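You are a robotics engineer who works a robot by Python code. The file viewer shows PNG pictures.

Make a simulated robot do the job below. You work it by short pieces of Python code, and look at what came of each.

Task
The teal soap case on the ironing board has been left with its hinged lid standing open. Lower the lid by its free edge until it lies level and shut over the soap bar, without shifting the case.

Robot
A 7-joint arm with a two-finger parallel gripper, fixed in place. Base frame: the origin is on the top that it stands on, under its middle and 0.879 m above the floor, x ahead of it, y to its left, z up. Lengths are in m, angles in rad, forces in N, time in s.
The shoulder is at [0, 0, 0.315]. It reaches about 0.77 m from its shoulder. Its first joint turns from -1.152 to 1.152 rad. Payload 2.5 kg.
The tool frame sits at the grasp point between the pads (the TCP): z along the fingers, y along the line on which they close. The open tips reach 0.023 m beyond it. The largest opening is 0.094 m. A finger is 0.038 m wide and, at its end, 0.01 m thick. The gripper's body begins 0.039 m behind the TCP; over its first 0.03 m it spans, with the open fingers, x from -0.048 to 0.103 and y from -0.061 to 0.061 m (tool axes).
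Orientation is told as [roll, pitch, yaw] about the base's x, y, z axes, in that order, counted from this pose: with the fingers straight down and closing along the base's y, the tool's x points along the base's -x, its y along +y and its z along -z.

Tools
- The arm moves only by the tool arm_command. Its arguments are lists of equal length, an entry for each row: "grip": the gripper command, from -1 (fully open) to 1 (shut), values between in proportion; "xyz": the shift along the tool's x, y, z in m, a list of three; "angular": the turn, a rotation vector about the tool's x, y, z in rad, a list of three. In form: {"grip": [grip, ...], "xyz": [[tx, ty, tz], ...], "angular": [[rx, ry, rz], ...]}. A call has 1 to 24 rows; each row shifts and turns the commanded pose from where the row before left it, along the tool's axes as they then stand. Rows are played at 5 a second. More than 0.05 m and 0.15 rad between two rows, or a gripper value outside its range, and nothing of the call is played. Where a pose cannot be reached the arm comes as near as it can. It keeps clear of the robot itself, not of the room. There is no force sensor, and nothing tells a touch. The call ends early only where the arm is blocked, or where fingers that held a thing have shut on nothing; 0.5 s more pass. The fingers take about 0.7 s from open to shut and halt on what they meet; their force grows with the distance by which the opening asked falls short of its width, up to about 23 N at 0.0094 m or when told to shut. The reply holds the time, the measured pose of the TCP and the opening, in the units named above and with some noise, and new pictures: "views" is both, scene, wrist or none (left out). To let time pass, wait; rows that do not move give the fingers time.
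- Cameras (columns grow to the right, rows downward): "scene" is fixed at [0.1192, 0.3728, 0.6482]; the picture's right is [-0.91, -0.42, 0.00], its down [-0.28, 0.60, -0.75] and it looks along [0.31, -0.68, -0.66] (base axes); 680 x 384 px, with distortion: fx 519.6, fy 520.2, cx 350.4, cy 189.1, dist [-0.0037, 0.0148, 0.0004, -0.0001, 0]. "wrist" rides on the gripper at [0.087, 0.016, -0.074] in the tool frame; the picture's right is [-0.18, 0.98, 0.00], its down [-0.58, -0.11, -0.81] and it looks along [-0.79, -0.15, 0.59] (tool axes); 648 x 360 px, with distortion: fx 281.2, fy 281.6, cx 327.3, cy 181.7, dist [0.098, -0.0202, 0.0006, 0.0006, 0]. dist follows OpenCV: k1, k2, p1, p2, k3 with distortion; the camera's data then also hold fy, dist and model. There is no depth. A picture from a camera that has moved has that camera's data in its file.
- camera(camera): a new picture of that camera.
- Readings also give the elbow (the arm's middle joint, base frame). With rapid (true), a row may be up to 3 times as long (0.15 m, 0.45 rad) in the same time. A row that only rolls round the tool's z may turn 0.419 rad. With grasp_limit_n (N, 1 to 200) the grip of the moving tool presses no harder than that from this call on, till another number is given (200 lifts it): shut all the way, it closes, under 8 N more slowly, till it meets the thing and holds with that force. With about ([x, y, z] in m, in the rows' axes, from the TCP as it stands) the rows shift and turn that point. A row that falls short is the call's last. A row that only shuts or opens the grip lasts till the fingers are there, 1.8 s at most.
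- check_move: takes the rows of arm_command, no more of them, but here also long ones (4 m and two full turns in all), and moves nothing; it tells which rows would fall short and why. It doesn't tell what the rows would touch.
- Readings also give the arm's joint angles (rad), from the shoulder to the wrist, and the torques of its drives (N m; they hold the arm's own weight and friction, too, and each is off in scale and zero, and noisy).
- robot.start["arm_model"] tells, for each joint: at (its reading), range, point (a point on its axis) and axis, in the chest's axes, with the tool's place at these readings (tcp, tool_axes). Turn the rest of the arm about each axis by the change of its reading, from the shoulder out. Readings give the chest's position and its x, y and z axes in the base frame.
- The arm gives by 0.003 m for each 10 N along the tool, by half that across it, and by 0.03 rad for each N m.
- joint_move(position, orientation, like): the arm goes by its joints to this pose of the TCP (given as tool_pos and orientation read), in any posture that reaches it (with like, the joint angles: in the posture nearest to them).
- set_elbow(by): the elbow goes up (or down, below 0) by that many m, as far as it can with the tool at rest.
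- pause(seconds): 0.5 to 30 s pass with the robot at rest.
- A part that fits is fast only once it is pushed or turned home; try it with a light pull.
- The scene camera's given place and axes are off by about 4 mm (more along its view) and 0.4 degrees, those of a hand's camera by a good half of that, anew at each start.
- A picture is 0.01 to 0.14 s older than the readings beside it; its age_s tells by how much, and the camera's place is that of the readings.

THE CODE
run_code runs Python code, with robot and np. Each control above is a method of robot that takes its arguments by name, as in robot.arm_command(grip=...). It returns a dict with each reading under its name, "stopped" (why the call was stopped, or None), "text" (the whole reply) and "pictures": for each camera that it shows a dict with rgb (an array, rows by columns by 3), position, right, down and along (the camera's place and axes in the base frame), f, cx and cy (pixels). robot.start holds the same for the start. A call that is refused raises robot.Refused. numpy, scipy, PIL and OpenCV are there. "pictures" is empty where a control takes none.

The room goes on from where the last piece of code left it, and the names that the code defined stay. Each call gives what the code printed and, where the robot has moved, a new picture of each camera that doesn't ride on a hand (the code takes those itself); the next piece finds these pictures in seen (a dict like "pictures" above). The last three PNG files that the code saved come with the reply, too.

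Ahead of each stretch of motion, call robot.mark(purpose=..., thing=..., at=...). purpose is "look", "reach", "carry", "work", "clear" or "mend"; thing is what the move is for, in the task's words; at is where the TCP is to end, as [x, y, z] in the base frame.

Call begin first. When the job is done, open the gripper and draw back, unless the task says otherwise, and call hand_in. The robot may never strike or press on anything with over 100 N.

Request:
begin()

```text
The code runs in /workdir/runs/start0.
t: 0.0
tool_pos: [0.391, -0.1904, 0.2958]
orientation: [0.001, 0.0, 0.0]
gripper_width: 0.0941
joint angles: [0.449, 0.443, -0.005, 1.587, 0.002, 1.112, -0.456]
joint torques: [-0.07, -9.42, 0.08, -3.91, -0.08, 0.02, 0.02]
elbow: [0.1359, -0.0681, 0.5749]
chest position: [-0.0001, -0.0007, 0.315]
chest axes: [[1.0, 0.0, 0.0], [0.0, 1.0, 0.0], [0.0, 0.0, 1.0]]
at 0 s; pictures: scene
```

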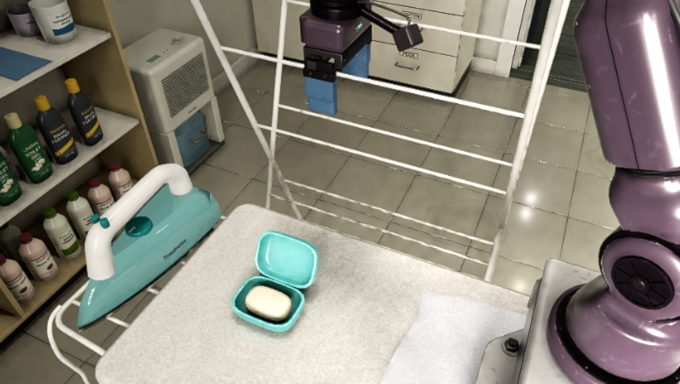

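```python
from PIL import Image
import cv2
print(robot.start.keys())
print(robot.start['text'])
print(robot.start['arm_model'])
s=robot.camera(camera='scene'); w=robot.camera(camera='wrist')
S=s['pictures']['scene']; W=w['pictures']['wrist']
for P in (S,W):
    print({k:v for k,v in P.items() if k!='rgb'})
Image.fromarray(S['rgb']).save('s0.png')
Image.fromarray(W['rgb']).resize((1296,720),Image.LANCZOS).save('w0.png')
Image.fromarray(S['rgb'][215:345,215:335]).resize((960,1040),Image.BICUBIC).save('s0c.png')
```

```text
dict_keys(['stopped', 'text', 't', 'tool_pos', 'orientation', 'gripper_width', 'joint angles', 'joint torques', 'elbow', 'chest position', 'chest axes', 'pictures', 'arm_model'])
t: 0.0
tool_pos: [0.391, -0.1904, 0.2958]
orientation: [0.001, 0.0, 0.0]
gripper_width: 0.0941
joint angles: [0.449, 0.443, -0.005, 1.587, 0.002, 1.112, -0.456]
joint torques: [-0.07, -9.42, 0.08, -3.91, -0.08, 0.02, 0.02]
elbow: [0.1359, -0.0681, 0.5749]
chest position: [-0.0001, -0.0007, 0.315]
chest axes: [[1.0, 0.0, 0.0], [0.0, 1.0, 0.0], [0.0, 0.0, 1.0]]
{'at': [0.44942, 0.44244, -0.00524, 1.5872, 0.00244, 1.11212, -0.45518], 'range': [[-1.11701, 1.11701], [-1.46608, 2.05949], [-2.56563, 2.56563], [0.03491, 2.56563], [-2.86234, 2.86234], [-2.00713, 2.00713], [-3.00197, 3.00197]], 'point': [[0.0, 0.0, -0.115], [0.0, 0.0, 0.0], [0.0347, -0.0167, 0.0814], [0.1379, -0.0667, 0.2594], [0.2261, -0.1098, 0.2414], [0.3904, -0.1902, 0.1511], [0.3904, -0.1902, 0.0871]], 'axis': [[0.0, 0.0, -1.0], [0.4344, 0.9007, 0.0], [0.3857, -0.186, 0.9037], [0.4386, 0.8987, -0.0022], [0.8053, -0.3942, -0.4429], [0.4396, 0.8982, 0.0], [-0.0001, 0.0, -1.0]], 'slides': [False, False, False, False, False, False, False], 'tcp': [0.3904, -0.1902, -0.0199], 'tool_axes': [[-1.0, 0.0, 0.0001], [0.0, 1.0,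 0.0], [-0.0001, 0.0, -1.0]]}
{'position': array([0.1192, 0.3728, 0.6482]), 'right': array([-0.9094, -0.416 ,  0.    ]), 'down': array([-0.2762,  0.6039, -0.7477]), 'along': array([ 0.311 , -0.6799, -0.6641]), 'f': 519.6, 'cx': 350.4, 'cy': 189.1, 'fy': 520.2, 'dist': array([-0.0037,  0.0148,  0.0004, -0.0001,  0.    ]), 'model': 'radial', 'age_s': 0.045}
{'position': array([ 0.303 , -0.1744,  0.3688]), 'right': array([ 0.1849,  0.9828, -0.0015]), 'down': array([ 0.581 , -0.108 ,  0.8068]), 'along': array([ 0.7927, -0.15  , -0.5909]), 'f': 281.2, 'cx': 327.3, 'cy': 181.7, 'fy': 281.6, 'dist': array([ 0.098 , -0.0202,  0.0006,  0.0006,  0.    ]), 'model': 'radial', 'age_s': 0.044}
at 0 s; pictures: s0.png, w0.png, s0c.png
```

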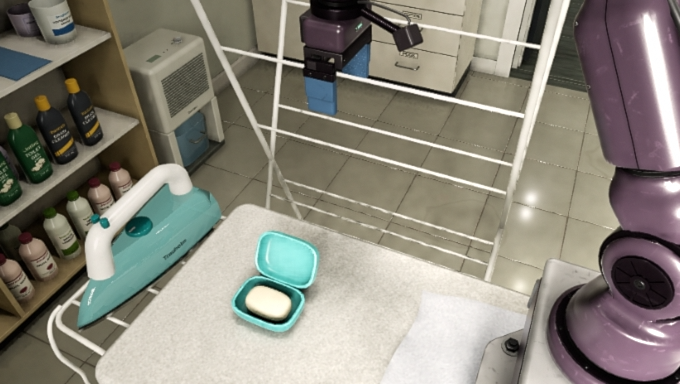

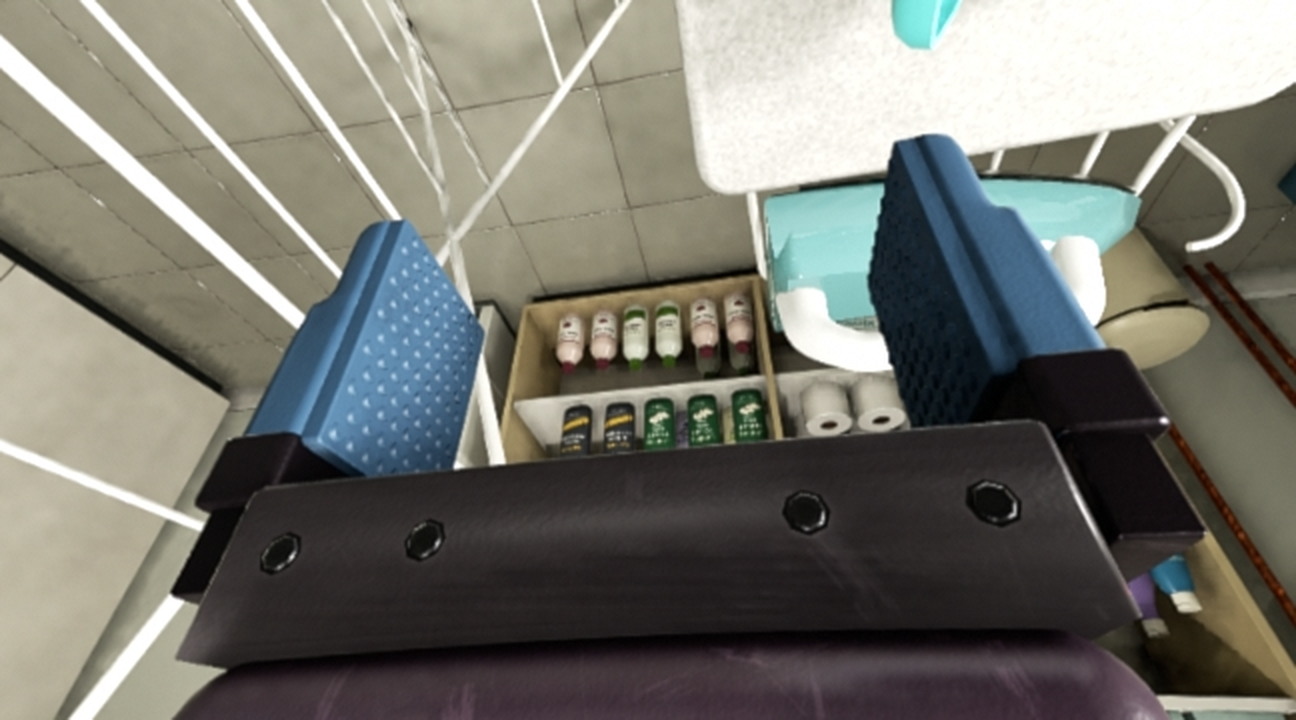

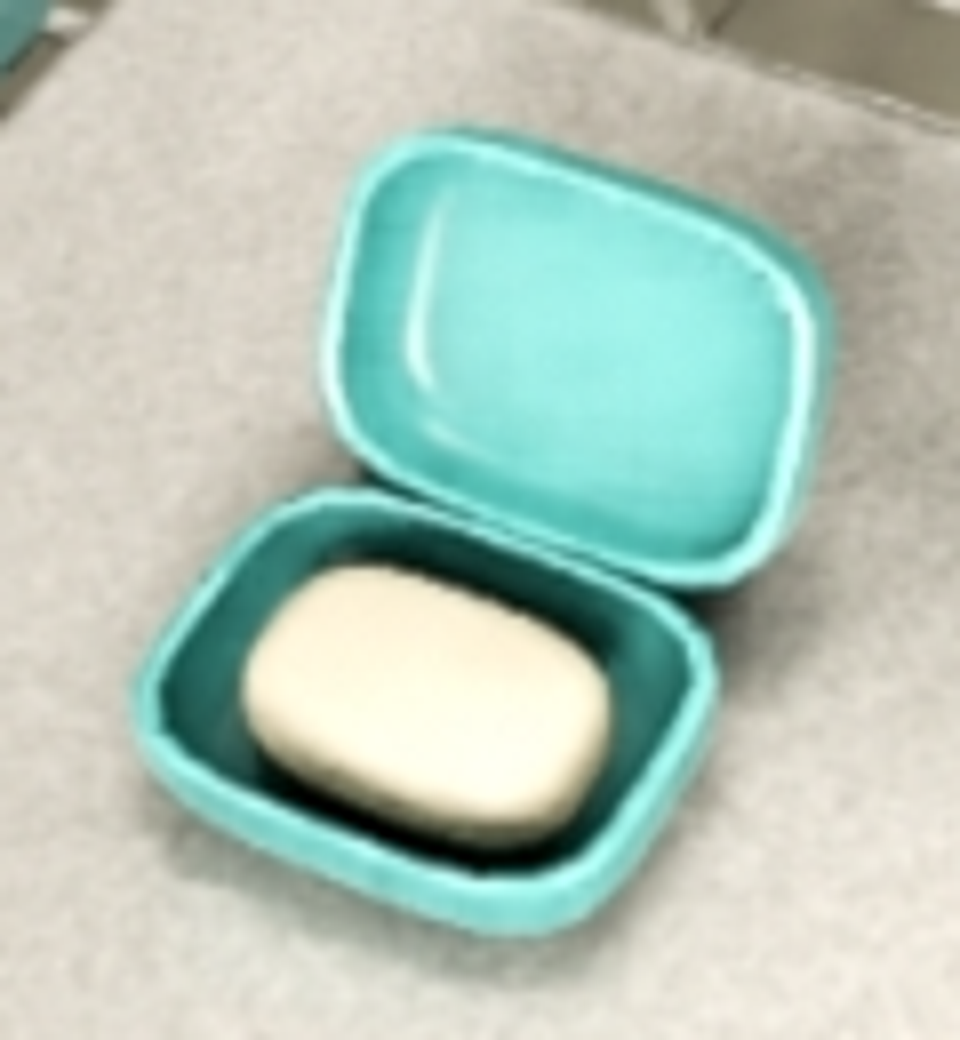

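```python
def avgpic(cam,n=10):
    ps=[robot.camera(camera=cam)['pictures'][cam] for i in range(n)]
    P=dict(ps[0]); P['rgb']=np.mean([p['rgb'].astype(float) for p in ps],0).round().astype(np.uint8)
    for k in ('position','right','down','along'): P[k]=np.mean([p[k] for p in ps],0)
    return P
def K(P): return np.array([[P['f'],0,P['cx']],[0,P['fy'],P['cy']],[0,0,1.]])
def RC(P):
    M=np.array([P['right'],P['down'],P['along']]); u,s,v=np.linalg.svd(M); return u@v
def ray(P,u,v):
    x=cv2.undistortPoints(np.array([[[u,v]]],float),K(P),np.array(P['dist']))[0,0]
    d=RC(P).T@np.array([x[0],x[1],1]); return np.array(P['position']),d/np.linalg.norm(d)
def proj(P,X):
    X=np.atleast_2d(X); c=(X-P['position'])@RC(P).T
    return cv2.projectPoints(c.reshape(-1,1,3),np.zeros(3),np.zeros(3),K(P),np.array(P['dist']))[0].reshape(-1,2)
def onz(P,u,v,z):
    o,d=ray(P,u,v); return o+d*(z-o[2])/d[2]
def tri(*rs):
    A=np.zeros((3,3));b=np.zeros(3)
    for o,d in rs:
        M=np.eye(3)-np.outer(d,d);A+=M;b+=M@o
    X=np.linalg.solve(A,b); return X,[np.linalg.norm(np.cross(X-o,d)) for o,d in rs]
def crop(P,x0,y0,x1,y1,k,name,pts=None):
    im=cv2.resize(P['rgb'][y0:y1,x0:x1],None,fx=k,fy=k,interpolation=cv2.INTER_CUBIC)
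    if pts is not None:
        for (u,v) in pts: cv2.circle(im,(int(round((u-x0+.5)*k-.5)),int(round((v-y0+.5)*k-.5))),2,(255,0,0),-1)
    Image.fromarray(im).save(name)
S=avgpic('scene');W=avgpic('wrist')
S0,W0=S,W
print(tri(ray(S,241,205),ray(W,355,94)))
print(tri(ray(S,79,329),ray(W,569,101)))
print(tri(ray(S,264,233),ray(W,464,24)))
for z in (0,-0.02,0.02,.04):
    print(z,[onz(S,u,v,z).round(3) for u,v in [(257,277),(303,296),(283,327),(232,305)]])
crop(W,320,0,648,130,4,'w0c.png')
crop(S,40,150,560,384,3,'s0d.png')
crop(S,215,215,335,345,8,'s0c.png')
```

```text
(array([ 0.5972775 , -0.18414077, -0.01959678]), [np.float64(0.0018073579344794846), np.float64(0.0018073579344792784)])
(array([ 0.66779393,  0.14180244, -0.0129418 ]), [np.float64(0.0037033430611305602), np.float64(0.00370334306113045)])
(array([ 0.4659986 , -0.06932847,  0.07394606]), [np.float64(0.00015036083098805874), np.float64(0.00015036083098802808)])
0 [array([ 0.47, -0.04,  0.  ]), array([ 0.387, -0.038,  0.   ]), array([0.387, 0.023, 0.   ]), array([0.476, 0.021, 0.   ])]
-0.02 [array([ 0.481, -0.053, -0.02 ]), array([ 0.395, -0.05 , -0.02 ]), array([ 0.395,  0.012, -0.02 ]), array([ 0.487,  0.01 , -0.02 ])]
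0.02 [array([ 0.459, -0.027,  0.02 ]), array([ 0.378, -0.025,  0.02 ]), array([0.378, 0.033, 0.02 ]), array([0.465, 0.032, 0.02 ])]
0.04 [array([ 0.448, -0.014,  0.04 ]), array([ 0.37 , -0.012,  0.04 ]), array([0.37 , 0.044, 0.04 ]), array([0.454, 0.043, 0.04 ])]
at 0 s; pictures: w0c.png, s0d.png, s0c.png
```

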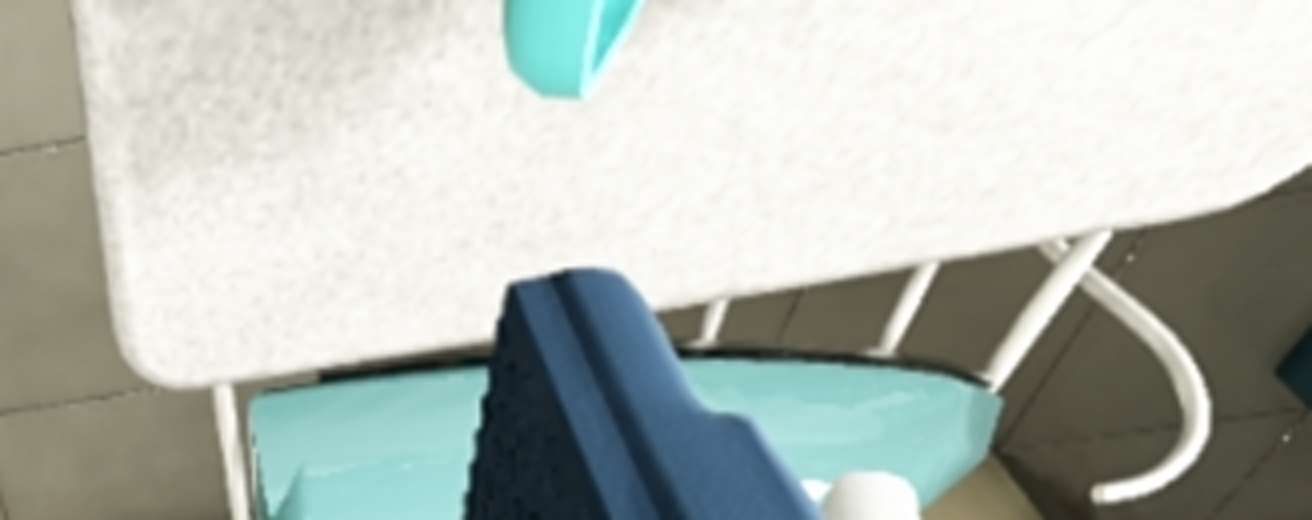

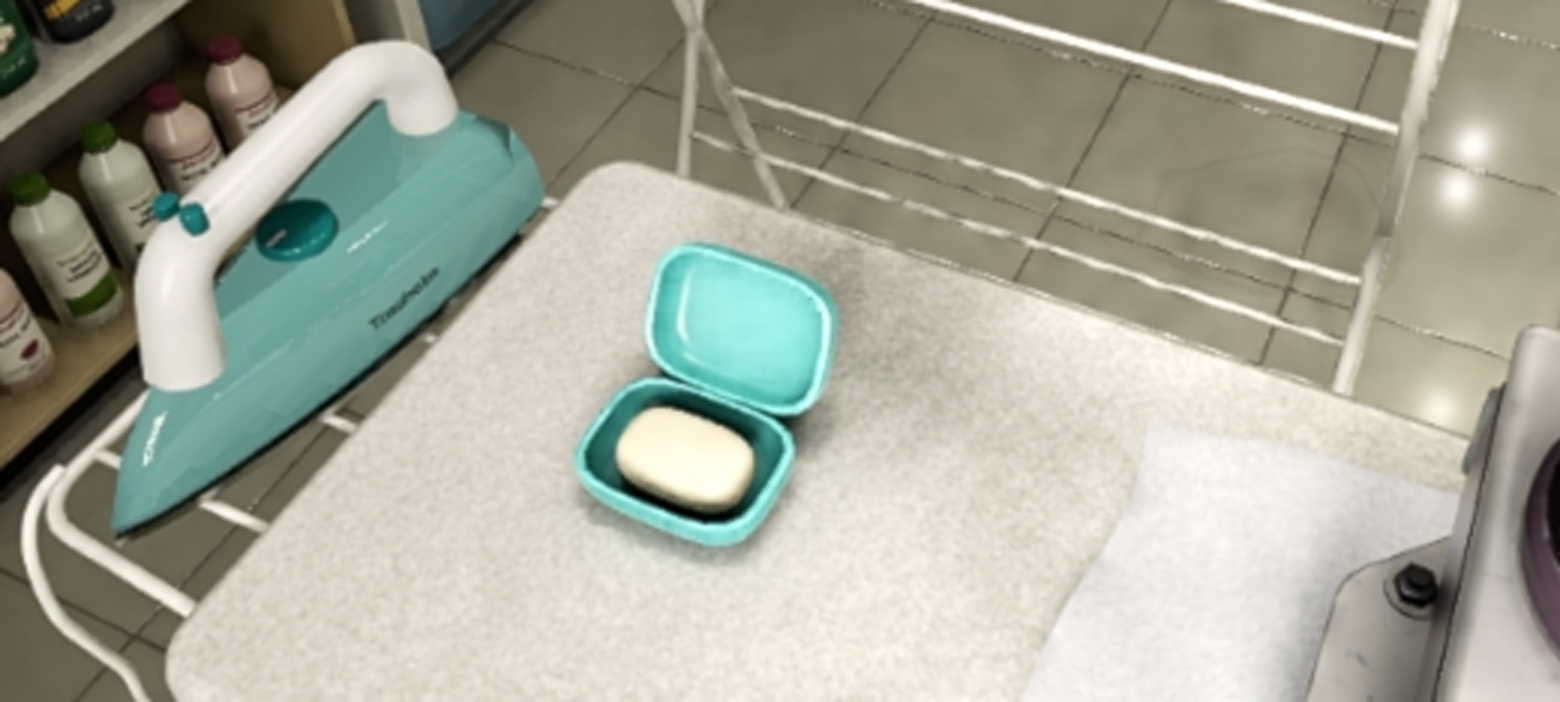

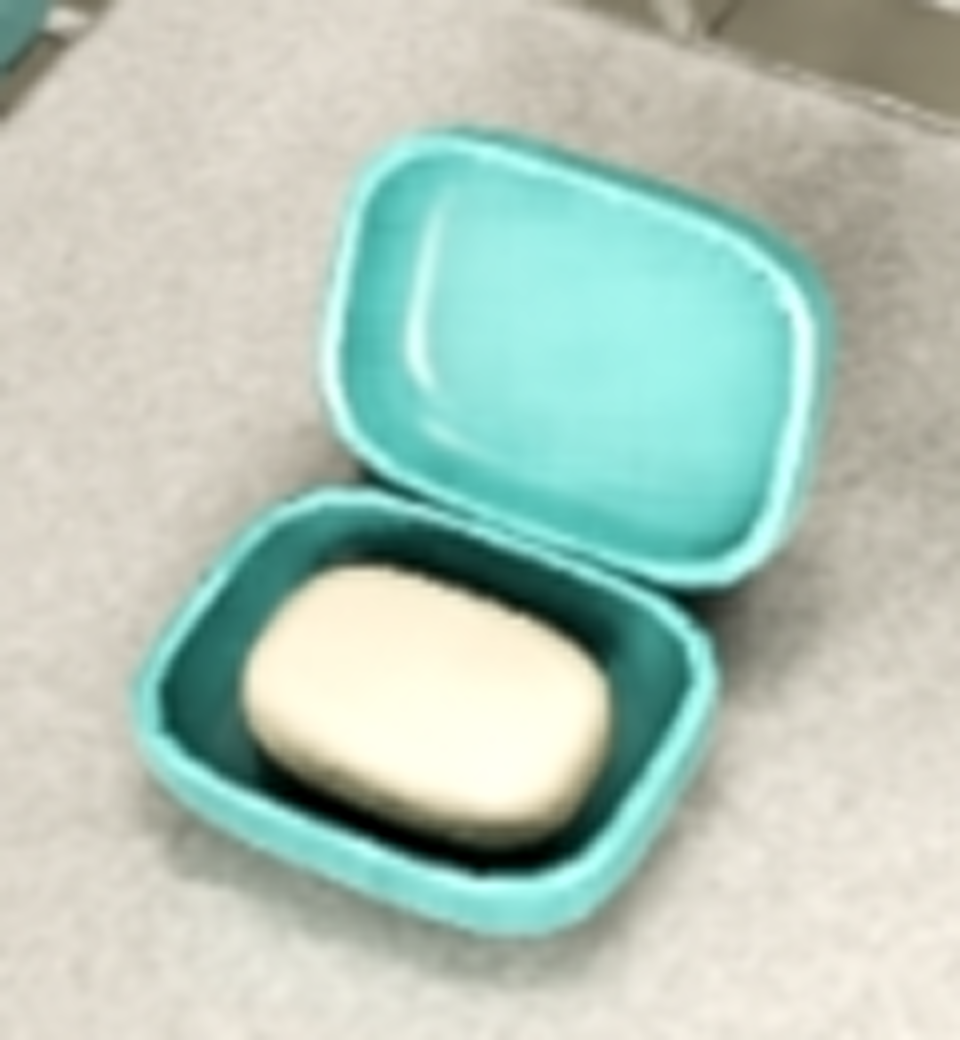

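```python
from scipy.optimize import least_squares
from scipy.ndimage import map_coordinates
from scipy.spatial.transform import Rotation as Rot
b8=np.array([(340,495),(400,505),(480,530),(560,560),(640,592),(690,630),(707,670),(690,720),(650,785),(610,850),(570,880),(510,890),(440,878),(370,855),(300,828),(230,790),(170,755),(148,720),(150,685),(185,620),(225,565),(270,520),(300,502)],float)
l8=np.array([(450,145),(520,160),(600,185),(680,215),(750,255),(795,300),(805,350),(800,420),(785,490),(760,550),(720,577),(670,572),(600,550),(520,522),(440,492),(380,460),(340,420),(328,360),(335,290),(348,220),(370,170),(405,148)],float)
def ridge(P,pts,r=1.0):
    g=P['rgb'].astype(float).mean(2); out=[]
    for i,p in enumerate(pts):
        t=pts[(i+1)%len(pts)]-pts[i-1]; n=np.array([t[1],-t[0]]);n/=np.linalg.norm(n)
        s=np.linspace(-r,r,41); q=p+s[:,None]*n
        v=map_coordinates(g,[q[:,1],q[:,0]],order=3); out.append(q[v.argmax()])
    return np.array(out)
bp=ridge(S0,(b8+.5)/8-.5+215); lp=ridge(S0,(l8+.5)/8-.5+215)
wl=(np.array([(583,92),(587,60),(593,30),(599,3),(600,75),(620,40),(638,5)])+.5)/4-.5+[320,0]
tt=np.linspace(0,2*np.pi,721)
def se(a,b,n):
    c,s=np.cos(tt),np.sin(tt); r=(abs(c/a)**n+abs(s/b)**n)**(-1/n); return np.c_[r*c,r*s,0*r]
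def model(p):
    cx,cy,h,yaw,a,b,n,th,e,ez=p
    R=Rot.from_euler('z',yaw).as_matrix(); q=se(a,b,n); H=np.array([0,-b-e,ez])
    l=(q-H)@Rot.from_euler('x',th).as_matrix().T+H
    return q@R.T+[cx,cy,h], l@R.T+[cx,cy,h], R@H+[cx,cy,h]
def dist(c,pts):
    A=c[:-1];B=c[1:];d=B-A; out=[]
    for p in pts:
        t=np.clip(((p-A)*d).sum(1)/((d*d).sum(1)+1e-12),0,1); v=p-(A+t[:,None]*d); D=np.linalg.norm(v,axis=1); i=D.argmin()
        out.append(D[i]*np.sign(d[i,0]*v[i,1]-d[i,1]*v[i,0]))
    return np.array(out)
def res(p):
    B,L,H=model(p)
    return np.r_[dist(proj(S0,B),bp),dist(proj(S0,L),lp),dist(proj(W0,L),wl),p[9]/0.001]
f=least_squares(res,[.42,0,.02,0,.047,.035,4,2.1,.002,0],x_scale=[.01,.01,.01,.1,.01,.01,1,.1,.01,.01])
print(f.x.round(4),np.degrees(f.x[[3,7]]),np.std(f.fun)); B,L,H=model(f.x); print(H,L[180],B[180]); p0=f.x
crop(S0,215,215,335,345,8,'s0c.png',np.r_[proj(S0,B[::8]),proj(S0,L[::8])])
crop(W0,420,0,520,50,10,'w0c.png',proj(W0,L[::4]))
```

```text
[ 4.2340e-01  1.5000e-03  1.6900e-02 -4.0000e-04  4.8700e-02  3.5000e-02
  3.8459e+00  2.0805e+00  2.3000e-03 -2.0000e-04] [-2.21462436e-02  1.19205015e+02] 0.18924740576834007
[ 0.42333868 -0.03589866  0.01669979] [ 0.42332495 -0.07142968  0.07977782] [0.42336666 0.03649772 0.01693605]
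at 0 s; pictures: s0c.png, w0c.png
```

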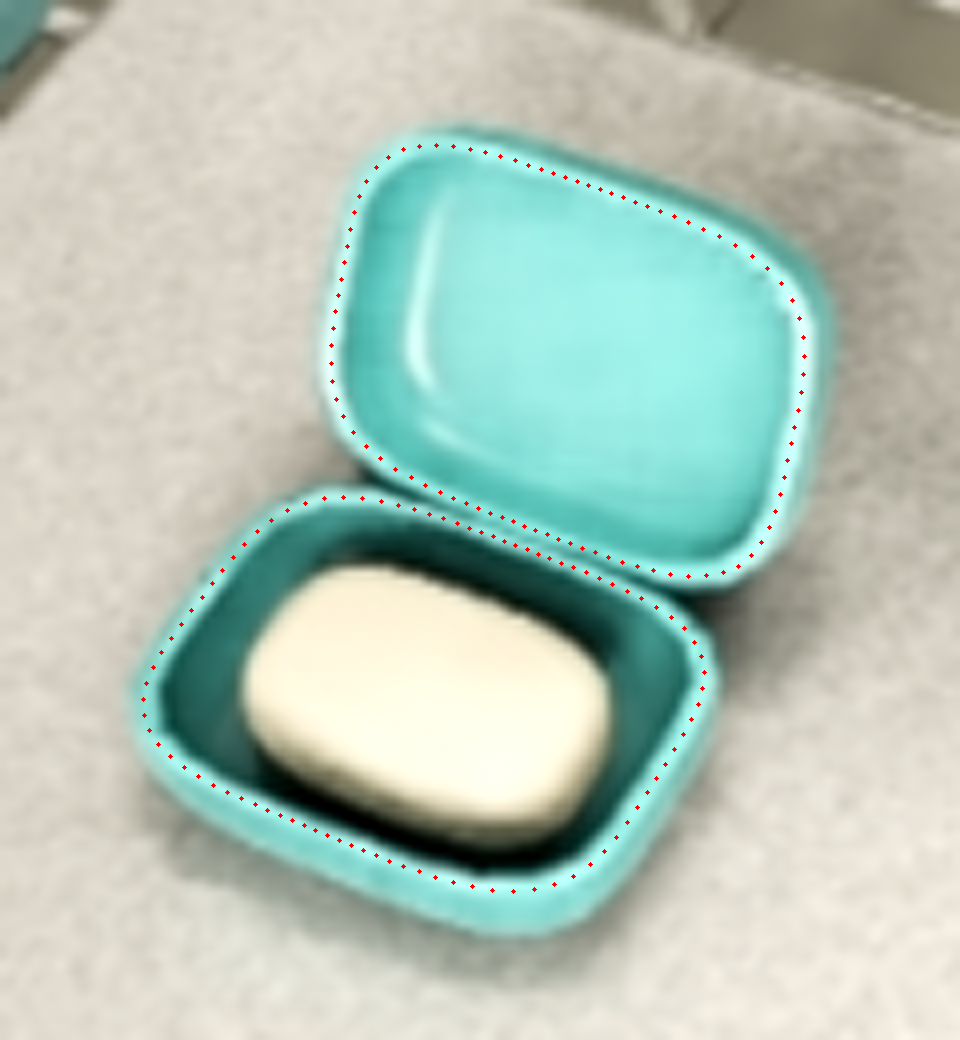

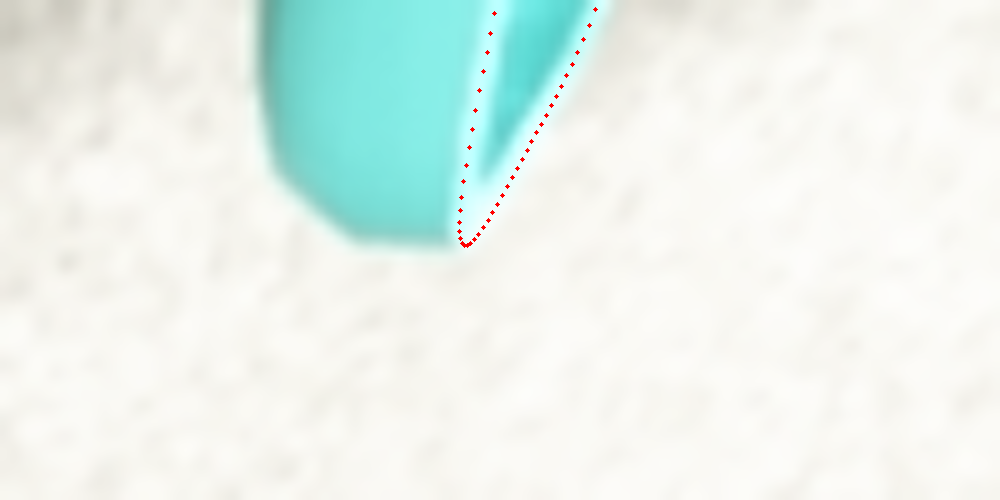

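```python
R0=np.diag([-1.,1,-1])
def Rof(o): return Rot.from_euler('xyz',o).as_matrix()@R0
def gof(w): return float(np.clip(1-2*w/0.094,-1,1))
rd=[robot.camera(camera='wrist') for i in range(6)]
print(rd[0].keys())
cur=[np.array(robot.start['tool_pos']),Rof([0,0,0])]
def mkrows(poses):
    p,R=cur; G=[];X=[];A=[]
    for q,Q,w in poses:
        X.append((R.T@(q-p)).tolist());A.append(Rot.from_matrix(R.T@Q).as_rotvec().tolist());G.append(gof(w));p,R=q,Q
    return dict(grip=G,xyz=X,angular=A)
def go(poses):
    r=robot.arm_command(**mkrows(poses)); cur[0],cur[1]=poses[-1][0],poses[-1][1]
    print(r['text'],'\nstopped',r['stopped'],'cmd',cur[0].round(4),Rot.from_matrix(cur[1]@R0).as_euler('xyz').round(3)); return r
tgt=np.array([0.423,-0.104,0.119]); n=10
ps=[]
for i in range(1,n+1):
    s=i/n; s=s*s*(3-2*s)
    ps.append((cur[0]+(tgt-cur[0])*s,Rof([np.radians(30)*s,0,0]),0.094+(0.036-0.094)*s))
c=robot.check_move(**mkrows(ps)); print(c['text'])
```

```text
dict_keys(['stopped', 'text', 'taken', 'pictures'])
every row is in reach
at 0 s; pictures: scene
```

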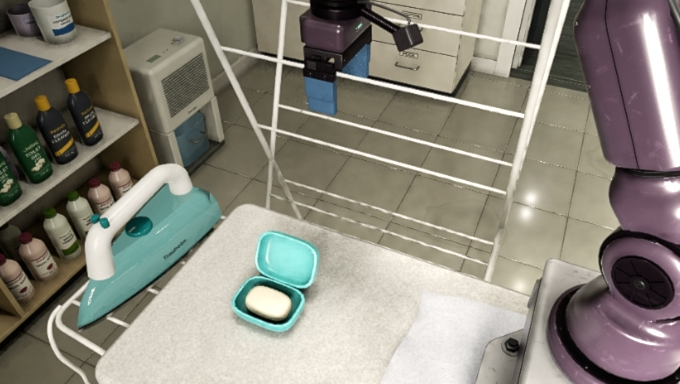

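```python
robot.mark(purpose='reach',thing="free edge of the soap case's lid",at=tgt.tolist())
r1=go(ps)
S1=avgpic('scene');W1=avgpic('wrist')
print({k:v for k,v in W1.items() if k!='rgb'})
crop(W1,0,0,648,360,2,'w1.png',np.r_[proj(W1,B[::8]),proj(W1,L[::8])])
crop(S1,205,140,375,345,5,'s1c.png')
```

```text
t: 2.5
tool_pos: [0.4231, -0.1038, 0.1191]
orientation: [0.524, -0.001, 0.004]
gripper_width: 0.0369
joint angles: [0.576, 0.911, 0.222, 1.557, 0.372, 0.946, -0.681]
joint torques: [-0.24, -11.25, 1.89, -2.36, 0.34, 0.25, -0.01]
elbow: [0.2163, -0.1345, 0.4764]
joints allow a turn about the tool's z of: [4.014, -2.967]
chest position: [-0.0001, -0.0007, 0.315]
chest axes: [[1.0, 0.0, 0.0], [0.0, 1.0, 0.0], [0.0, 0.0, 1.0]] 
stopped None cmd [ 0.423 -0.104  0.119] [0.524 0.    0.   ]
{'position': array([ 0.3353, -0.1275,  0.1898]), 'right': array([0.1819, 0.8525, 0.4902]), 'down': array([ 0.5823, -0.4951,  0.6449]), 'along': array([ 0.7923,  0.1681, -0.5864]), 'f': 281.2, 'cx': 327.3, 'cy': 181.7, 'fy': 281.6, 'dist': array([ 0.098 , -0.0202,  0.0006,  0.0006,  0.    ]), 'model': 'radial', 'age_s': 0.034}
at 2 s; pictures: scene, w1.png, s1c.png
```

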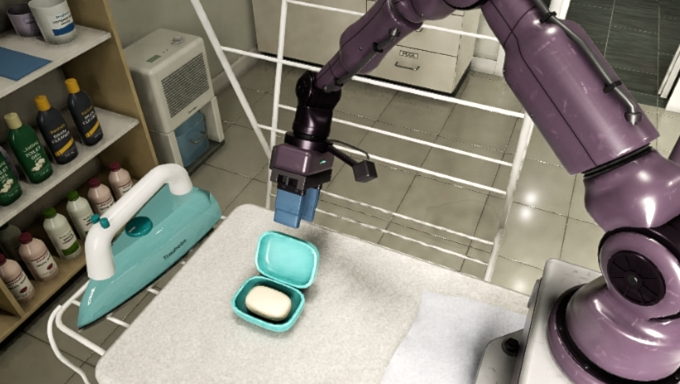

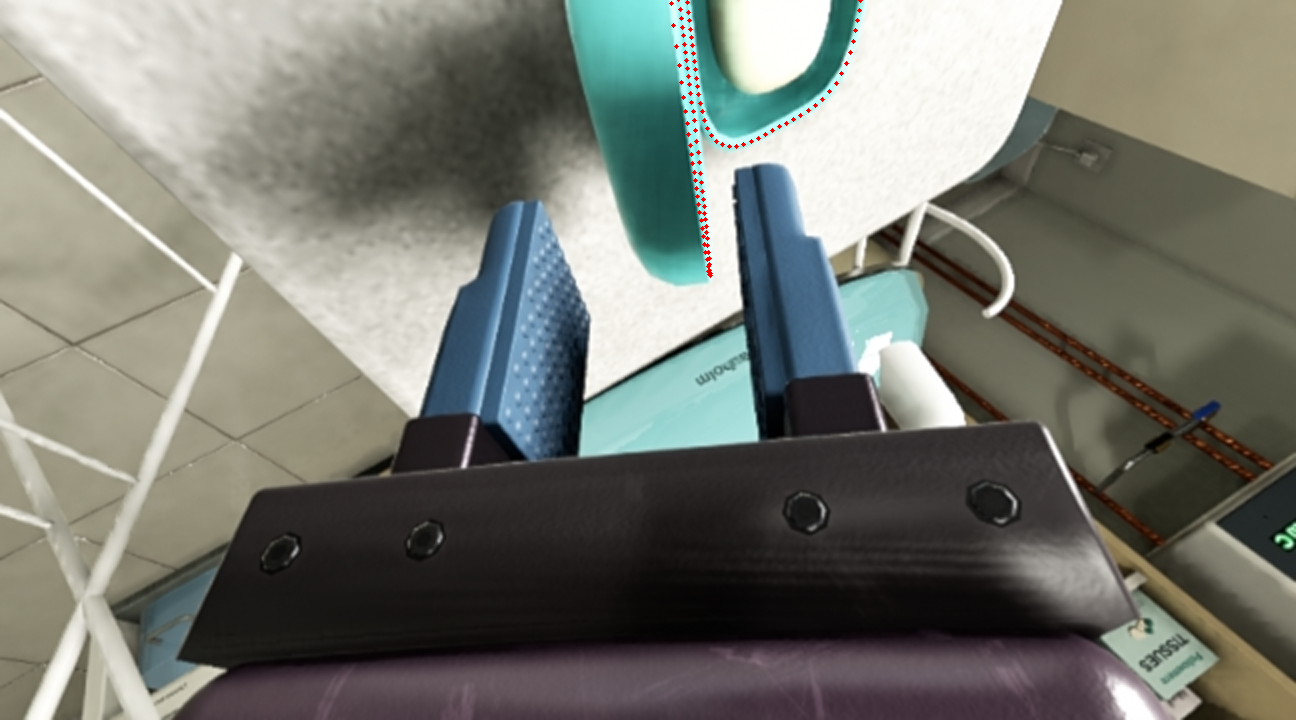

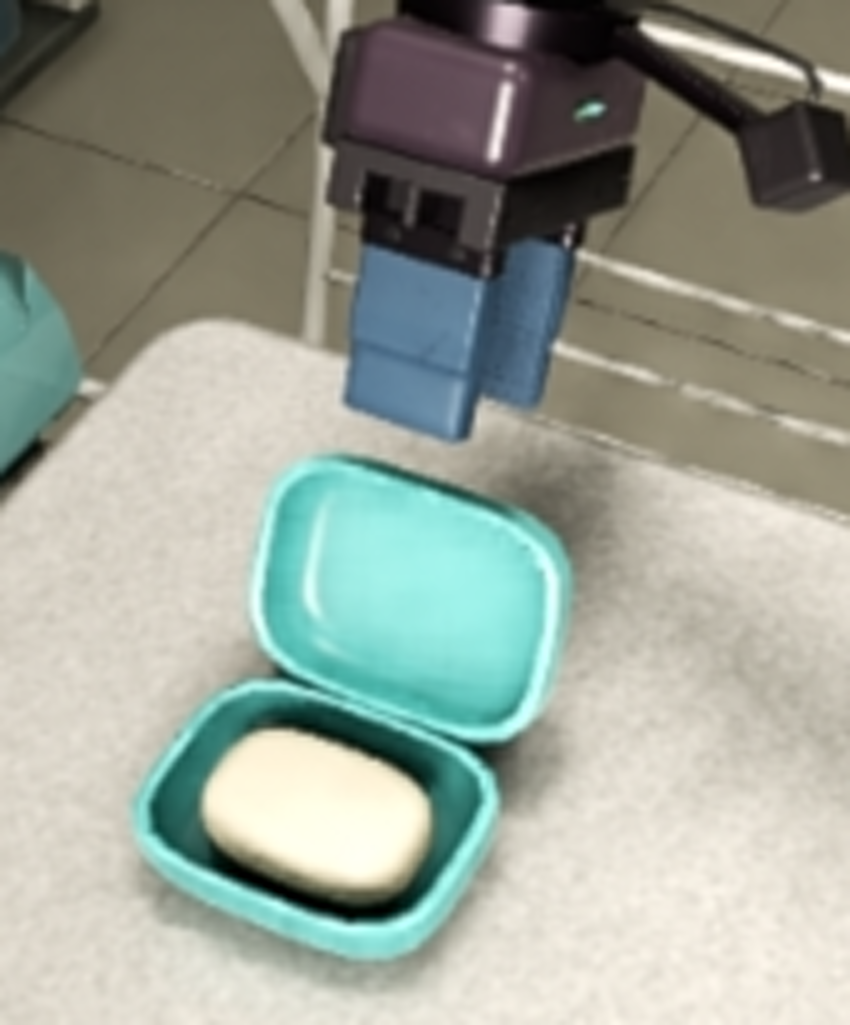

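```python
def fing(p,R,w):
    out=[]
    for sg in(-1,1):
        for yy in (w/2,w/2+.01):
            out+=[[x,sg*yy,.023] for x in np.linspace(-.019,.019,9)]
        out+=[[x,sg*w/2,z] for x in (-.019,.019) for z in np.linspace(-.02,.023,9)]
    return np.array(out)@R.T+p
F=fing(np.array(r1['tool_pos']),Rof(r1['orientation']),r1['gripper_width'])
crop(W1,220,0,450,240,5,'w1.png',np.r_[proj(W1,F)])
crop(W1,270,0,450,150,7,'w1b.png')
crop(S1,255,170,335,245,12,'s1c.png',proj(S1,F))
```

```text
at 2 s; pictures: w1.png, w1b.png, s1c.png
```

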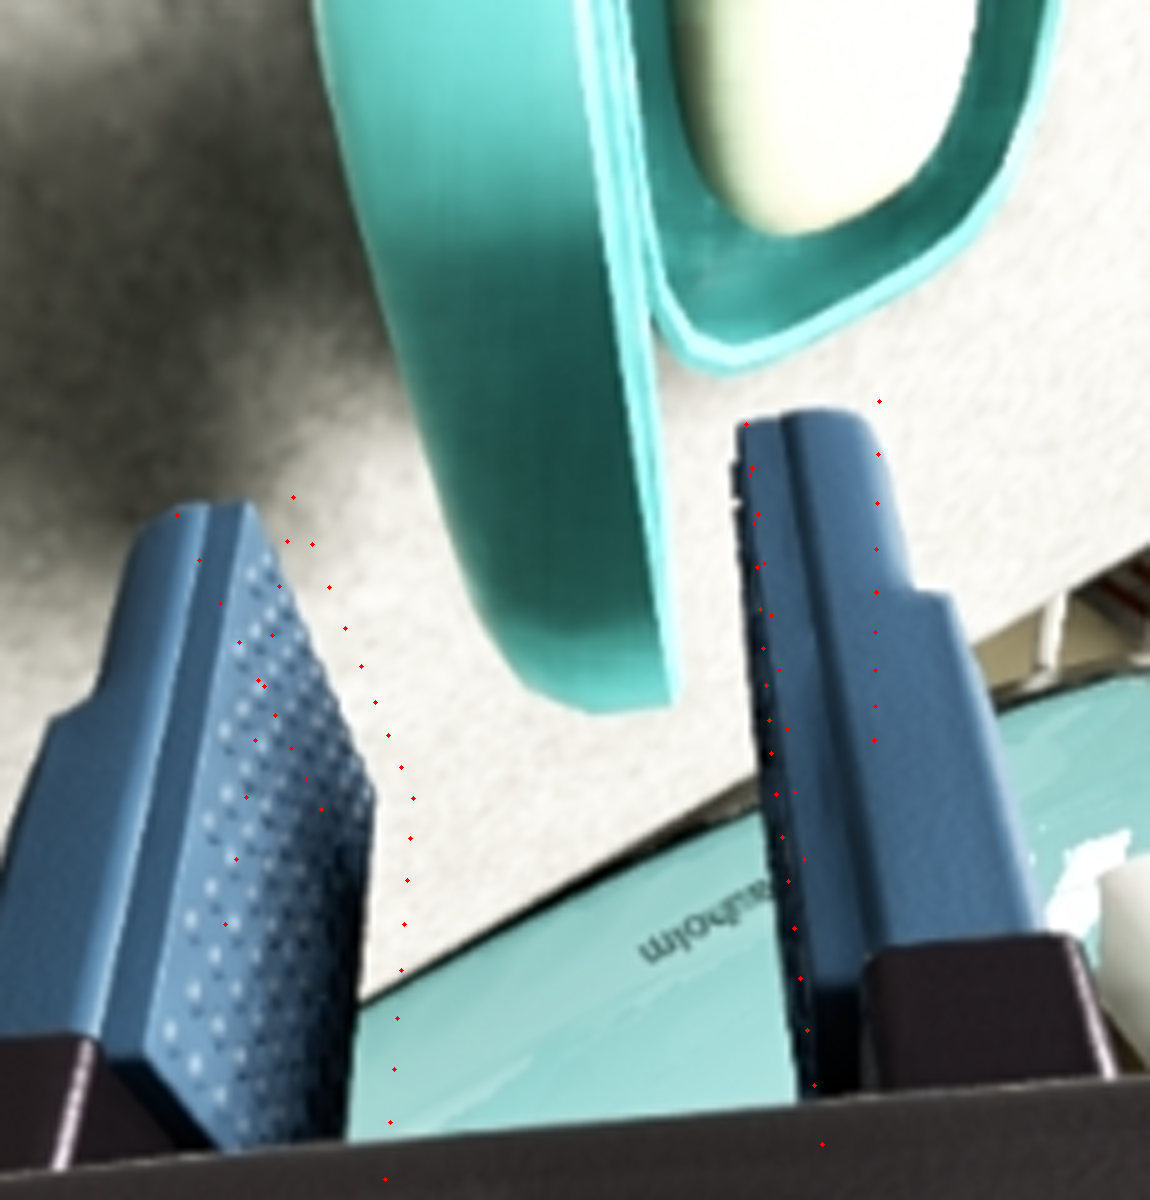

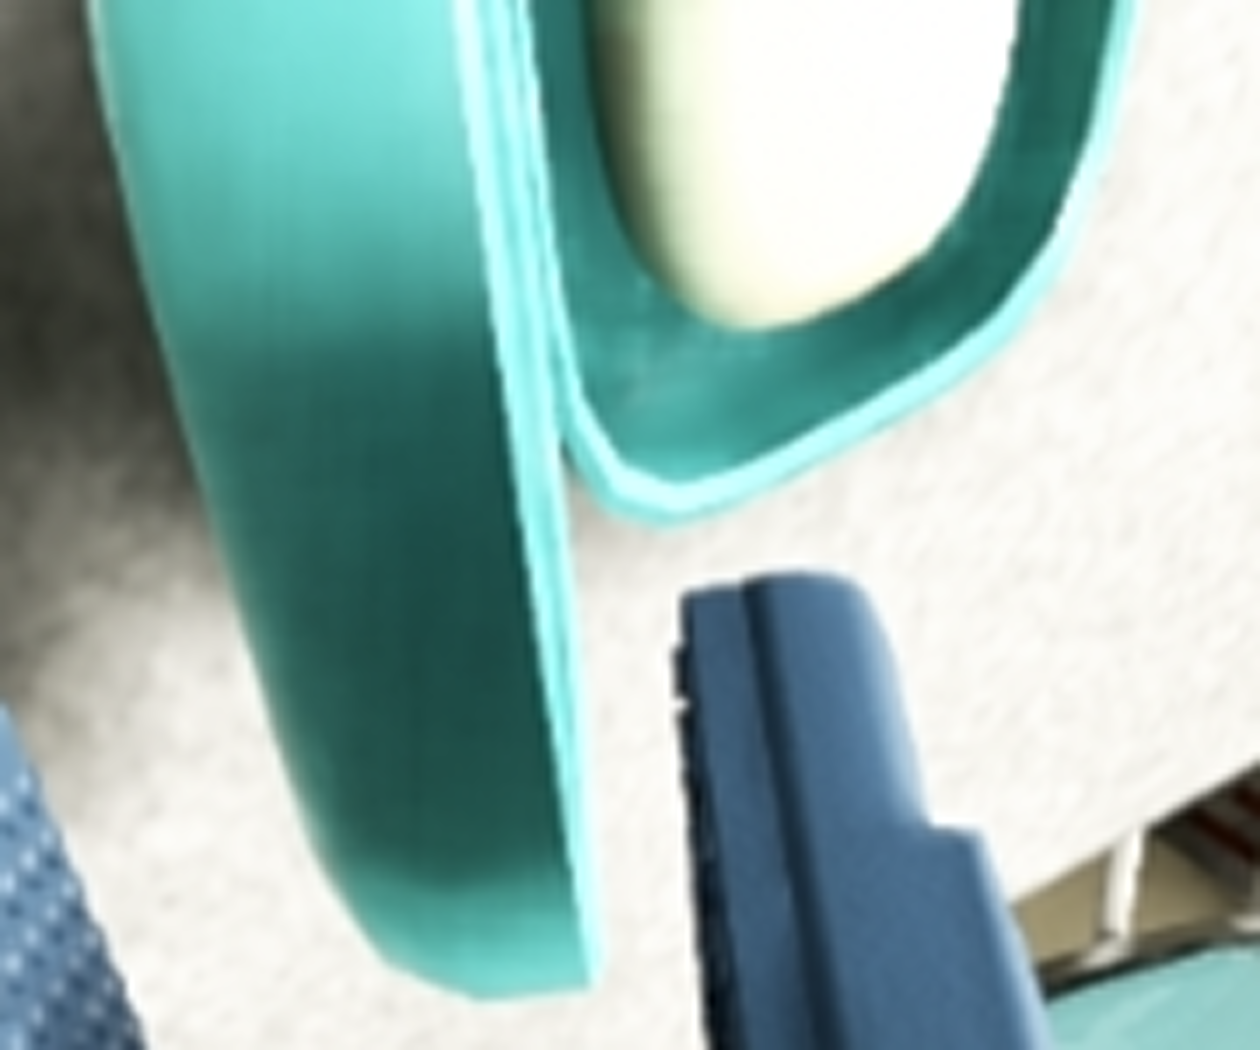

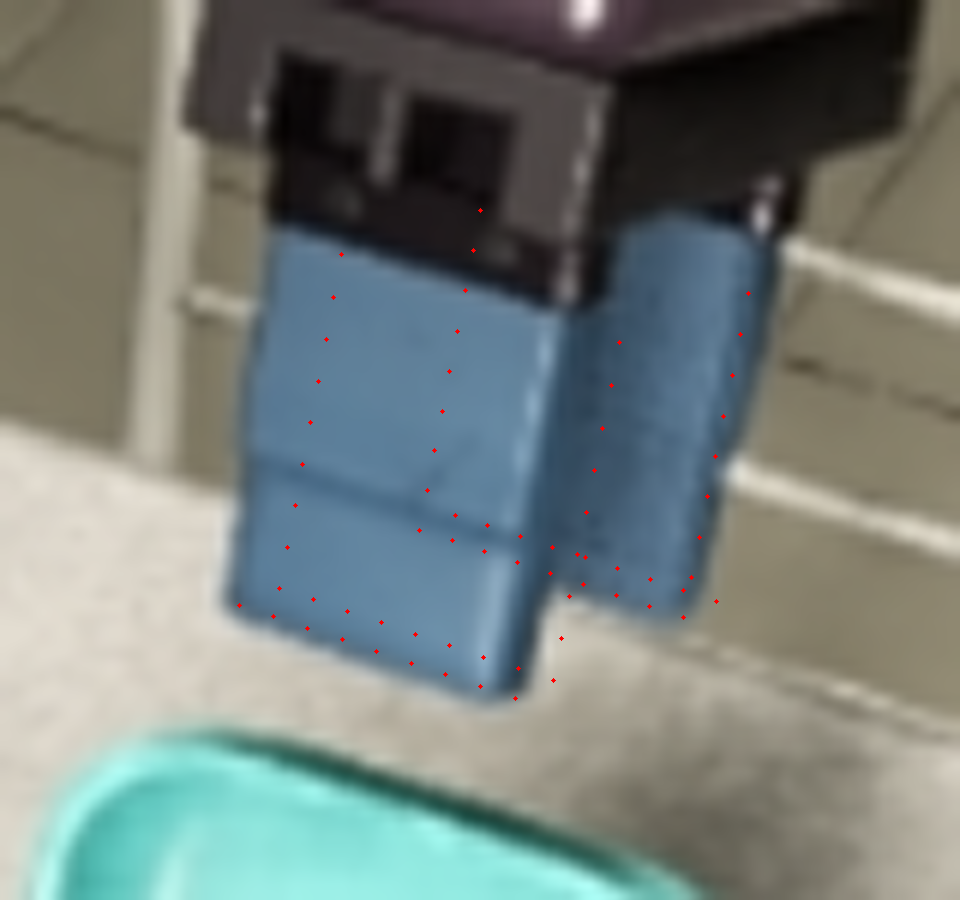

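```python
def uv(pts,k,o): return (np.array(pts,float)+.5)/k-.5+o
wb=uv([(560,350),(580,430),(615,490),(675,505),(750,477),(850,420),(940,362),(1000,318),(1060,240),(1100,140),(1128,20)],7,[270,0])
wl1=uv([(466,10),(486,200),(511,400),(535,580),(565,780),(594,975)],7,[270,0])
wt=uv([(88,10),(120,200),(165,380),(205,510),(260,700),(320,860)],7,[270,0])
fw1=uv([(248,502),(376,797),(738,425)],5,[220,0]); fw0=uv([(406,220),(483,322),(895,143)],2,[0,0])
fs1=uv([(225,610),(500,708),(675,628)],12,[255,170])
T0=(np.array(robot.start['tool_pos']),Rof(robot.start['orientation'])); T1=(np.array(r1['tool_pos']),Rof(r1['orientation']))
def adj(P,e):
    Q=dict(P);M=RC(P);Q['position']=P['position']+M.T@e[:3];M=Rot.from_rotvec(e[3:]).as_matrix()@M;Q['right'],Q['down'],Q['along']=M;return Q
def res2(x):
    p=x[:10];es=x[10:16];ew=x[16:22];dw=x[22]
    B,L,H=model(p);s=adj(S0,es);w0=adj(W0,ew);w1=adj(W1,ew)
    def fp(T,w): return np.array([[.019,-w/2,.023],[-.019,-w/2,.023],[.019,w/2,.023]])@T[1].T+T[0]
    w=.0369+dw
    fs=np.array([[-.019,w/2+.009,.023],[.019,w/2+.009,.023],[.019,-w/2,.023]])@T1[1].T+T1[0]
    return np.r_[dist(proj(s,B),bp)/.3,dist(proj(s,L),lp)/.3,dist(proj(w0,L),wl)/1.,dist(proj(w1,B),wb)/.7,dist(proj(w1,L[:361]),wl1)/.7,p[9]/0.001,
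      (proj(w1,fp(T1,w))-fw1).ravel()/1.5,(proj(w0,fp(T0,.094+dw))-fw0).ravel()/2,(proj(s,fs)-fs1).ravel()/.8,es[:3]/[.003,.003,.005],es[3:]/.005,ew[:3]/.002,ew[3:]/.003,dw/.003]
f=least_squares(res2,np.r_[p0,np.zeros(13)],x_scale=np.r_[[.01,.01,.01,.1,.01,.01,1,.1,.01,.01],np.ones(13)*.01])
p1=f.x[:10];es=f.x[10:16];ew=f.x[16:22]
np.set_printoptions(suppress=True)
print(f.x.round(4),np.degrees(f.x[[3,7]]),np.std(f.fun)); B,L,H=model(p1); print(H,L[180],B[180])
print(np.sqrt(np.diag(np.linalg.inv(f.jac.T@f.jac))).round(4))
def ring(p,inset,d,th=None):
    cx,cy,h,yaw,a,b,n,th0,e,ez=p; th=th0 if th is None else th
    R=Rot.from_euler('z',yaw).as_matrix(); q=se(a-inset,b-inset,n)+[0,0,d]; H=np.array([0,-b-e,ez])
    return ((q-H)@Rot.from_euler('x',th).as_matrix().T+H)@R.T+[cx,cy,h]
w1=adj(W1,ew);s=adj(S0,es)
rings=np.r_[ring(p1,-.001,0)[::6],ring(p1,-.001,.009)[::6],ring(p1,.003,.017)[::6],ring(p1,.010,.021)[::6]]
crop(W1,270,0,450,150,7,'w1b.png',proj(w1,np.r_[rings,B[::6]]))
crop(S0,215,215,335,345,8,'s0c.png',proj(s,rings))
crop(W0,420,0,520,50,10,'w0c.png',proj(adj(W0,ew),rings))
```

```text
[ 0.4209  0.0014  0.02    0.0018  0.0486  0.0351  3.8998  2.0754  0.0024
 -0.0001  0.0006  0.0007 -0.0031 -0.0033 -0.0016  0.0023  0.0016 -0.0006
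  0.0011  0.0022 -0.0026  0.0013  0.0028] [  0.10254482 118.91271376] 0.6812109782141333
[ 0.42097441 -0.03599791  0.01997521] [ 0.42103722 -0.0710889   0.08337151] [0.42084473 0.03646209 0.02004179]
[0.0006 0.0007 0.0009 0.0048 0.0003 0.0003 0.091  0.0089 0.0002 0.0003
 0.0023 0.0021 0.0046 0.0028 0.003  0.0036 0.0004 0.0005 0.001  0.0026
 0.0022 0.0023 0.0008]
at 2 s; pictures: w1b.png, s0c.png, w0c.png
```

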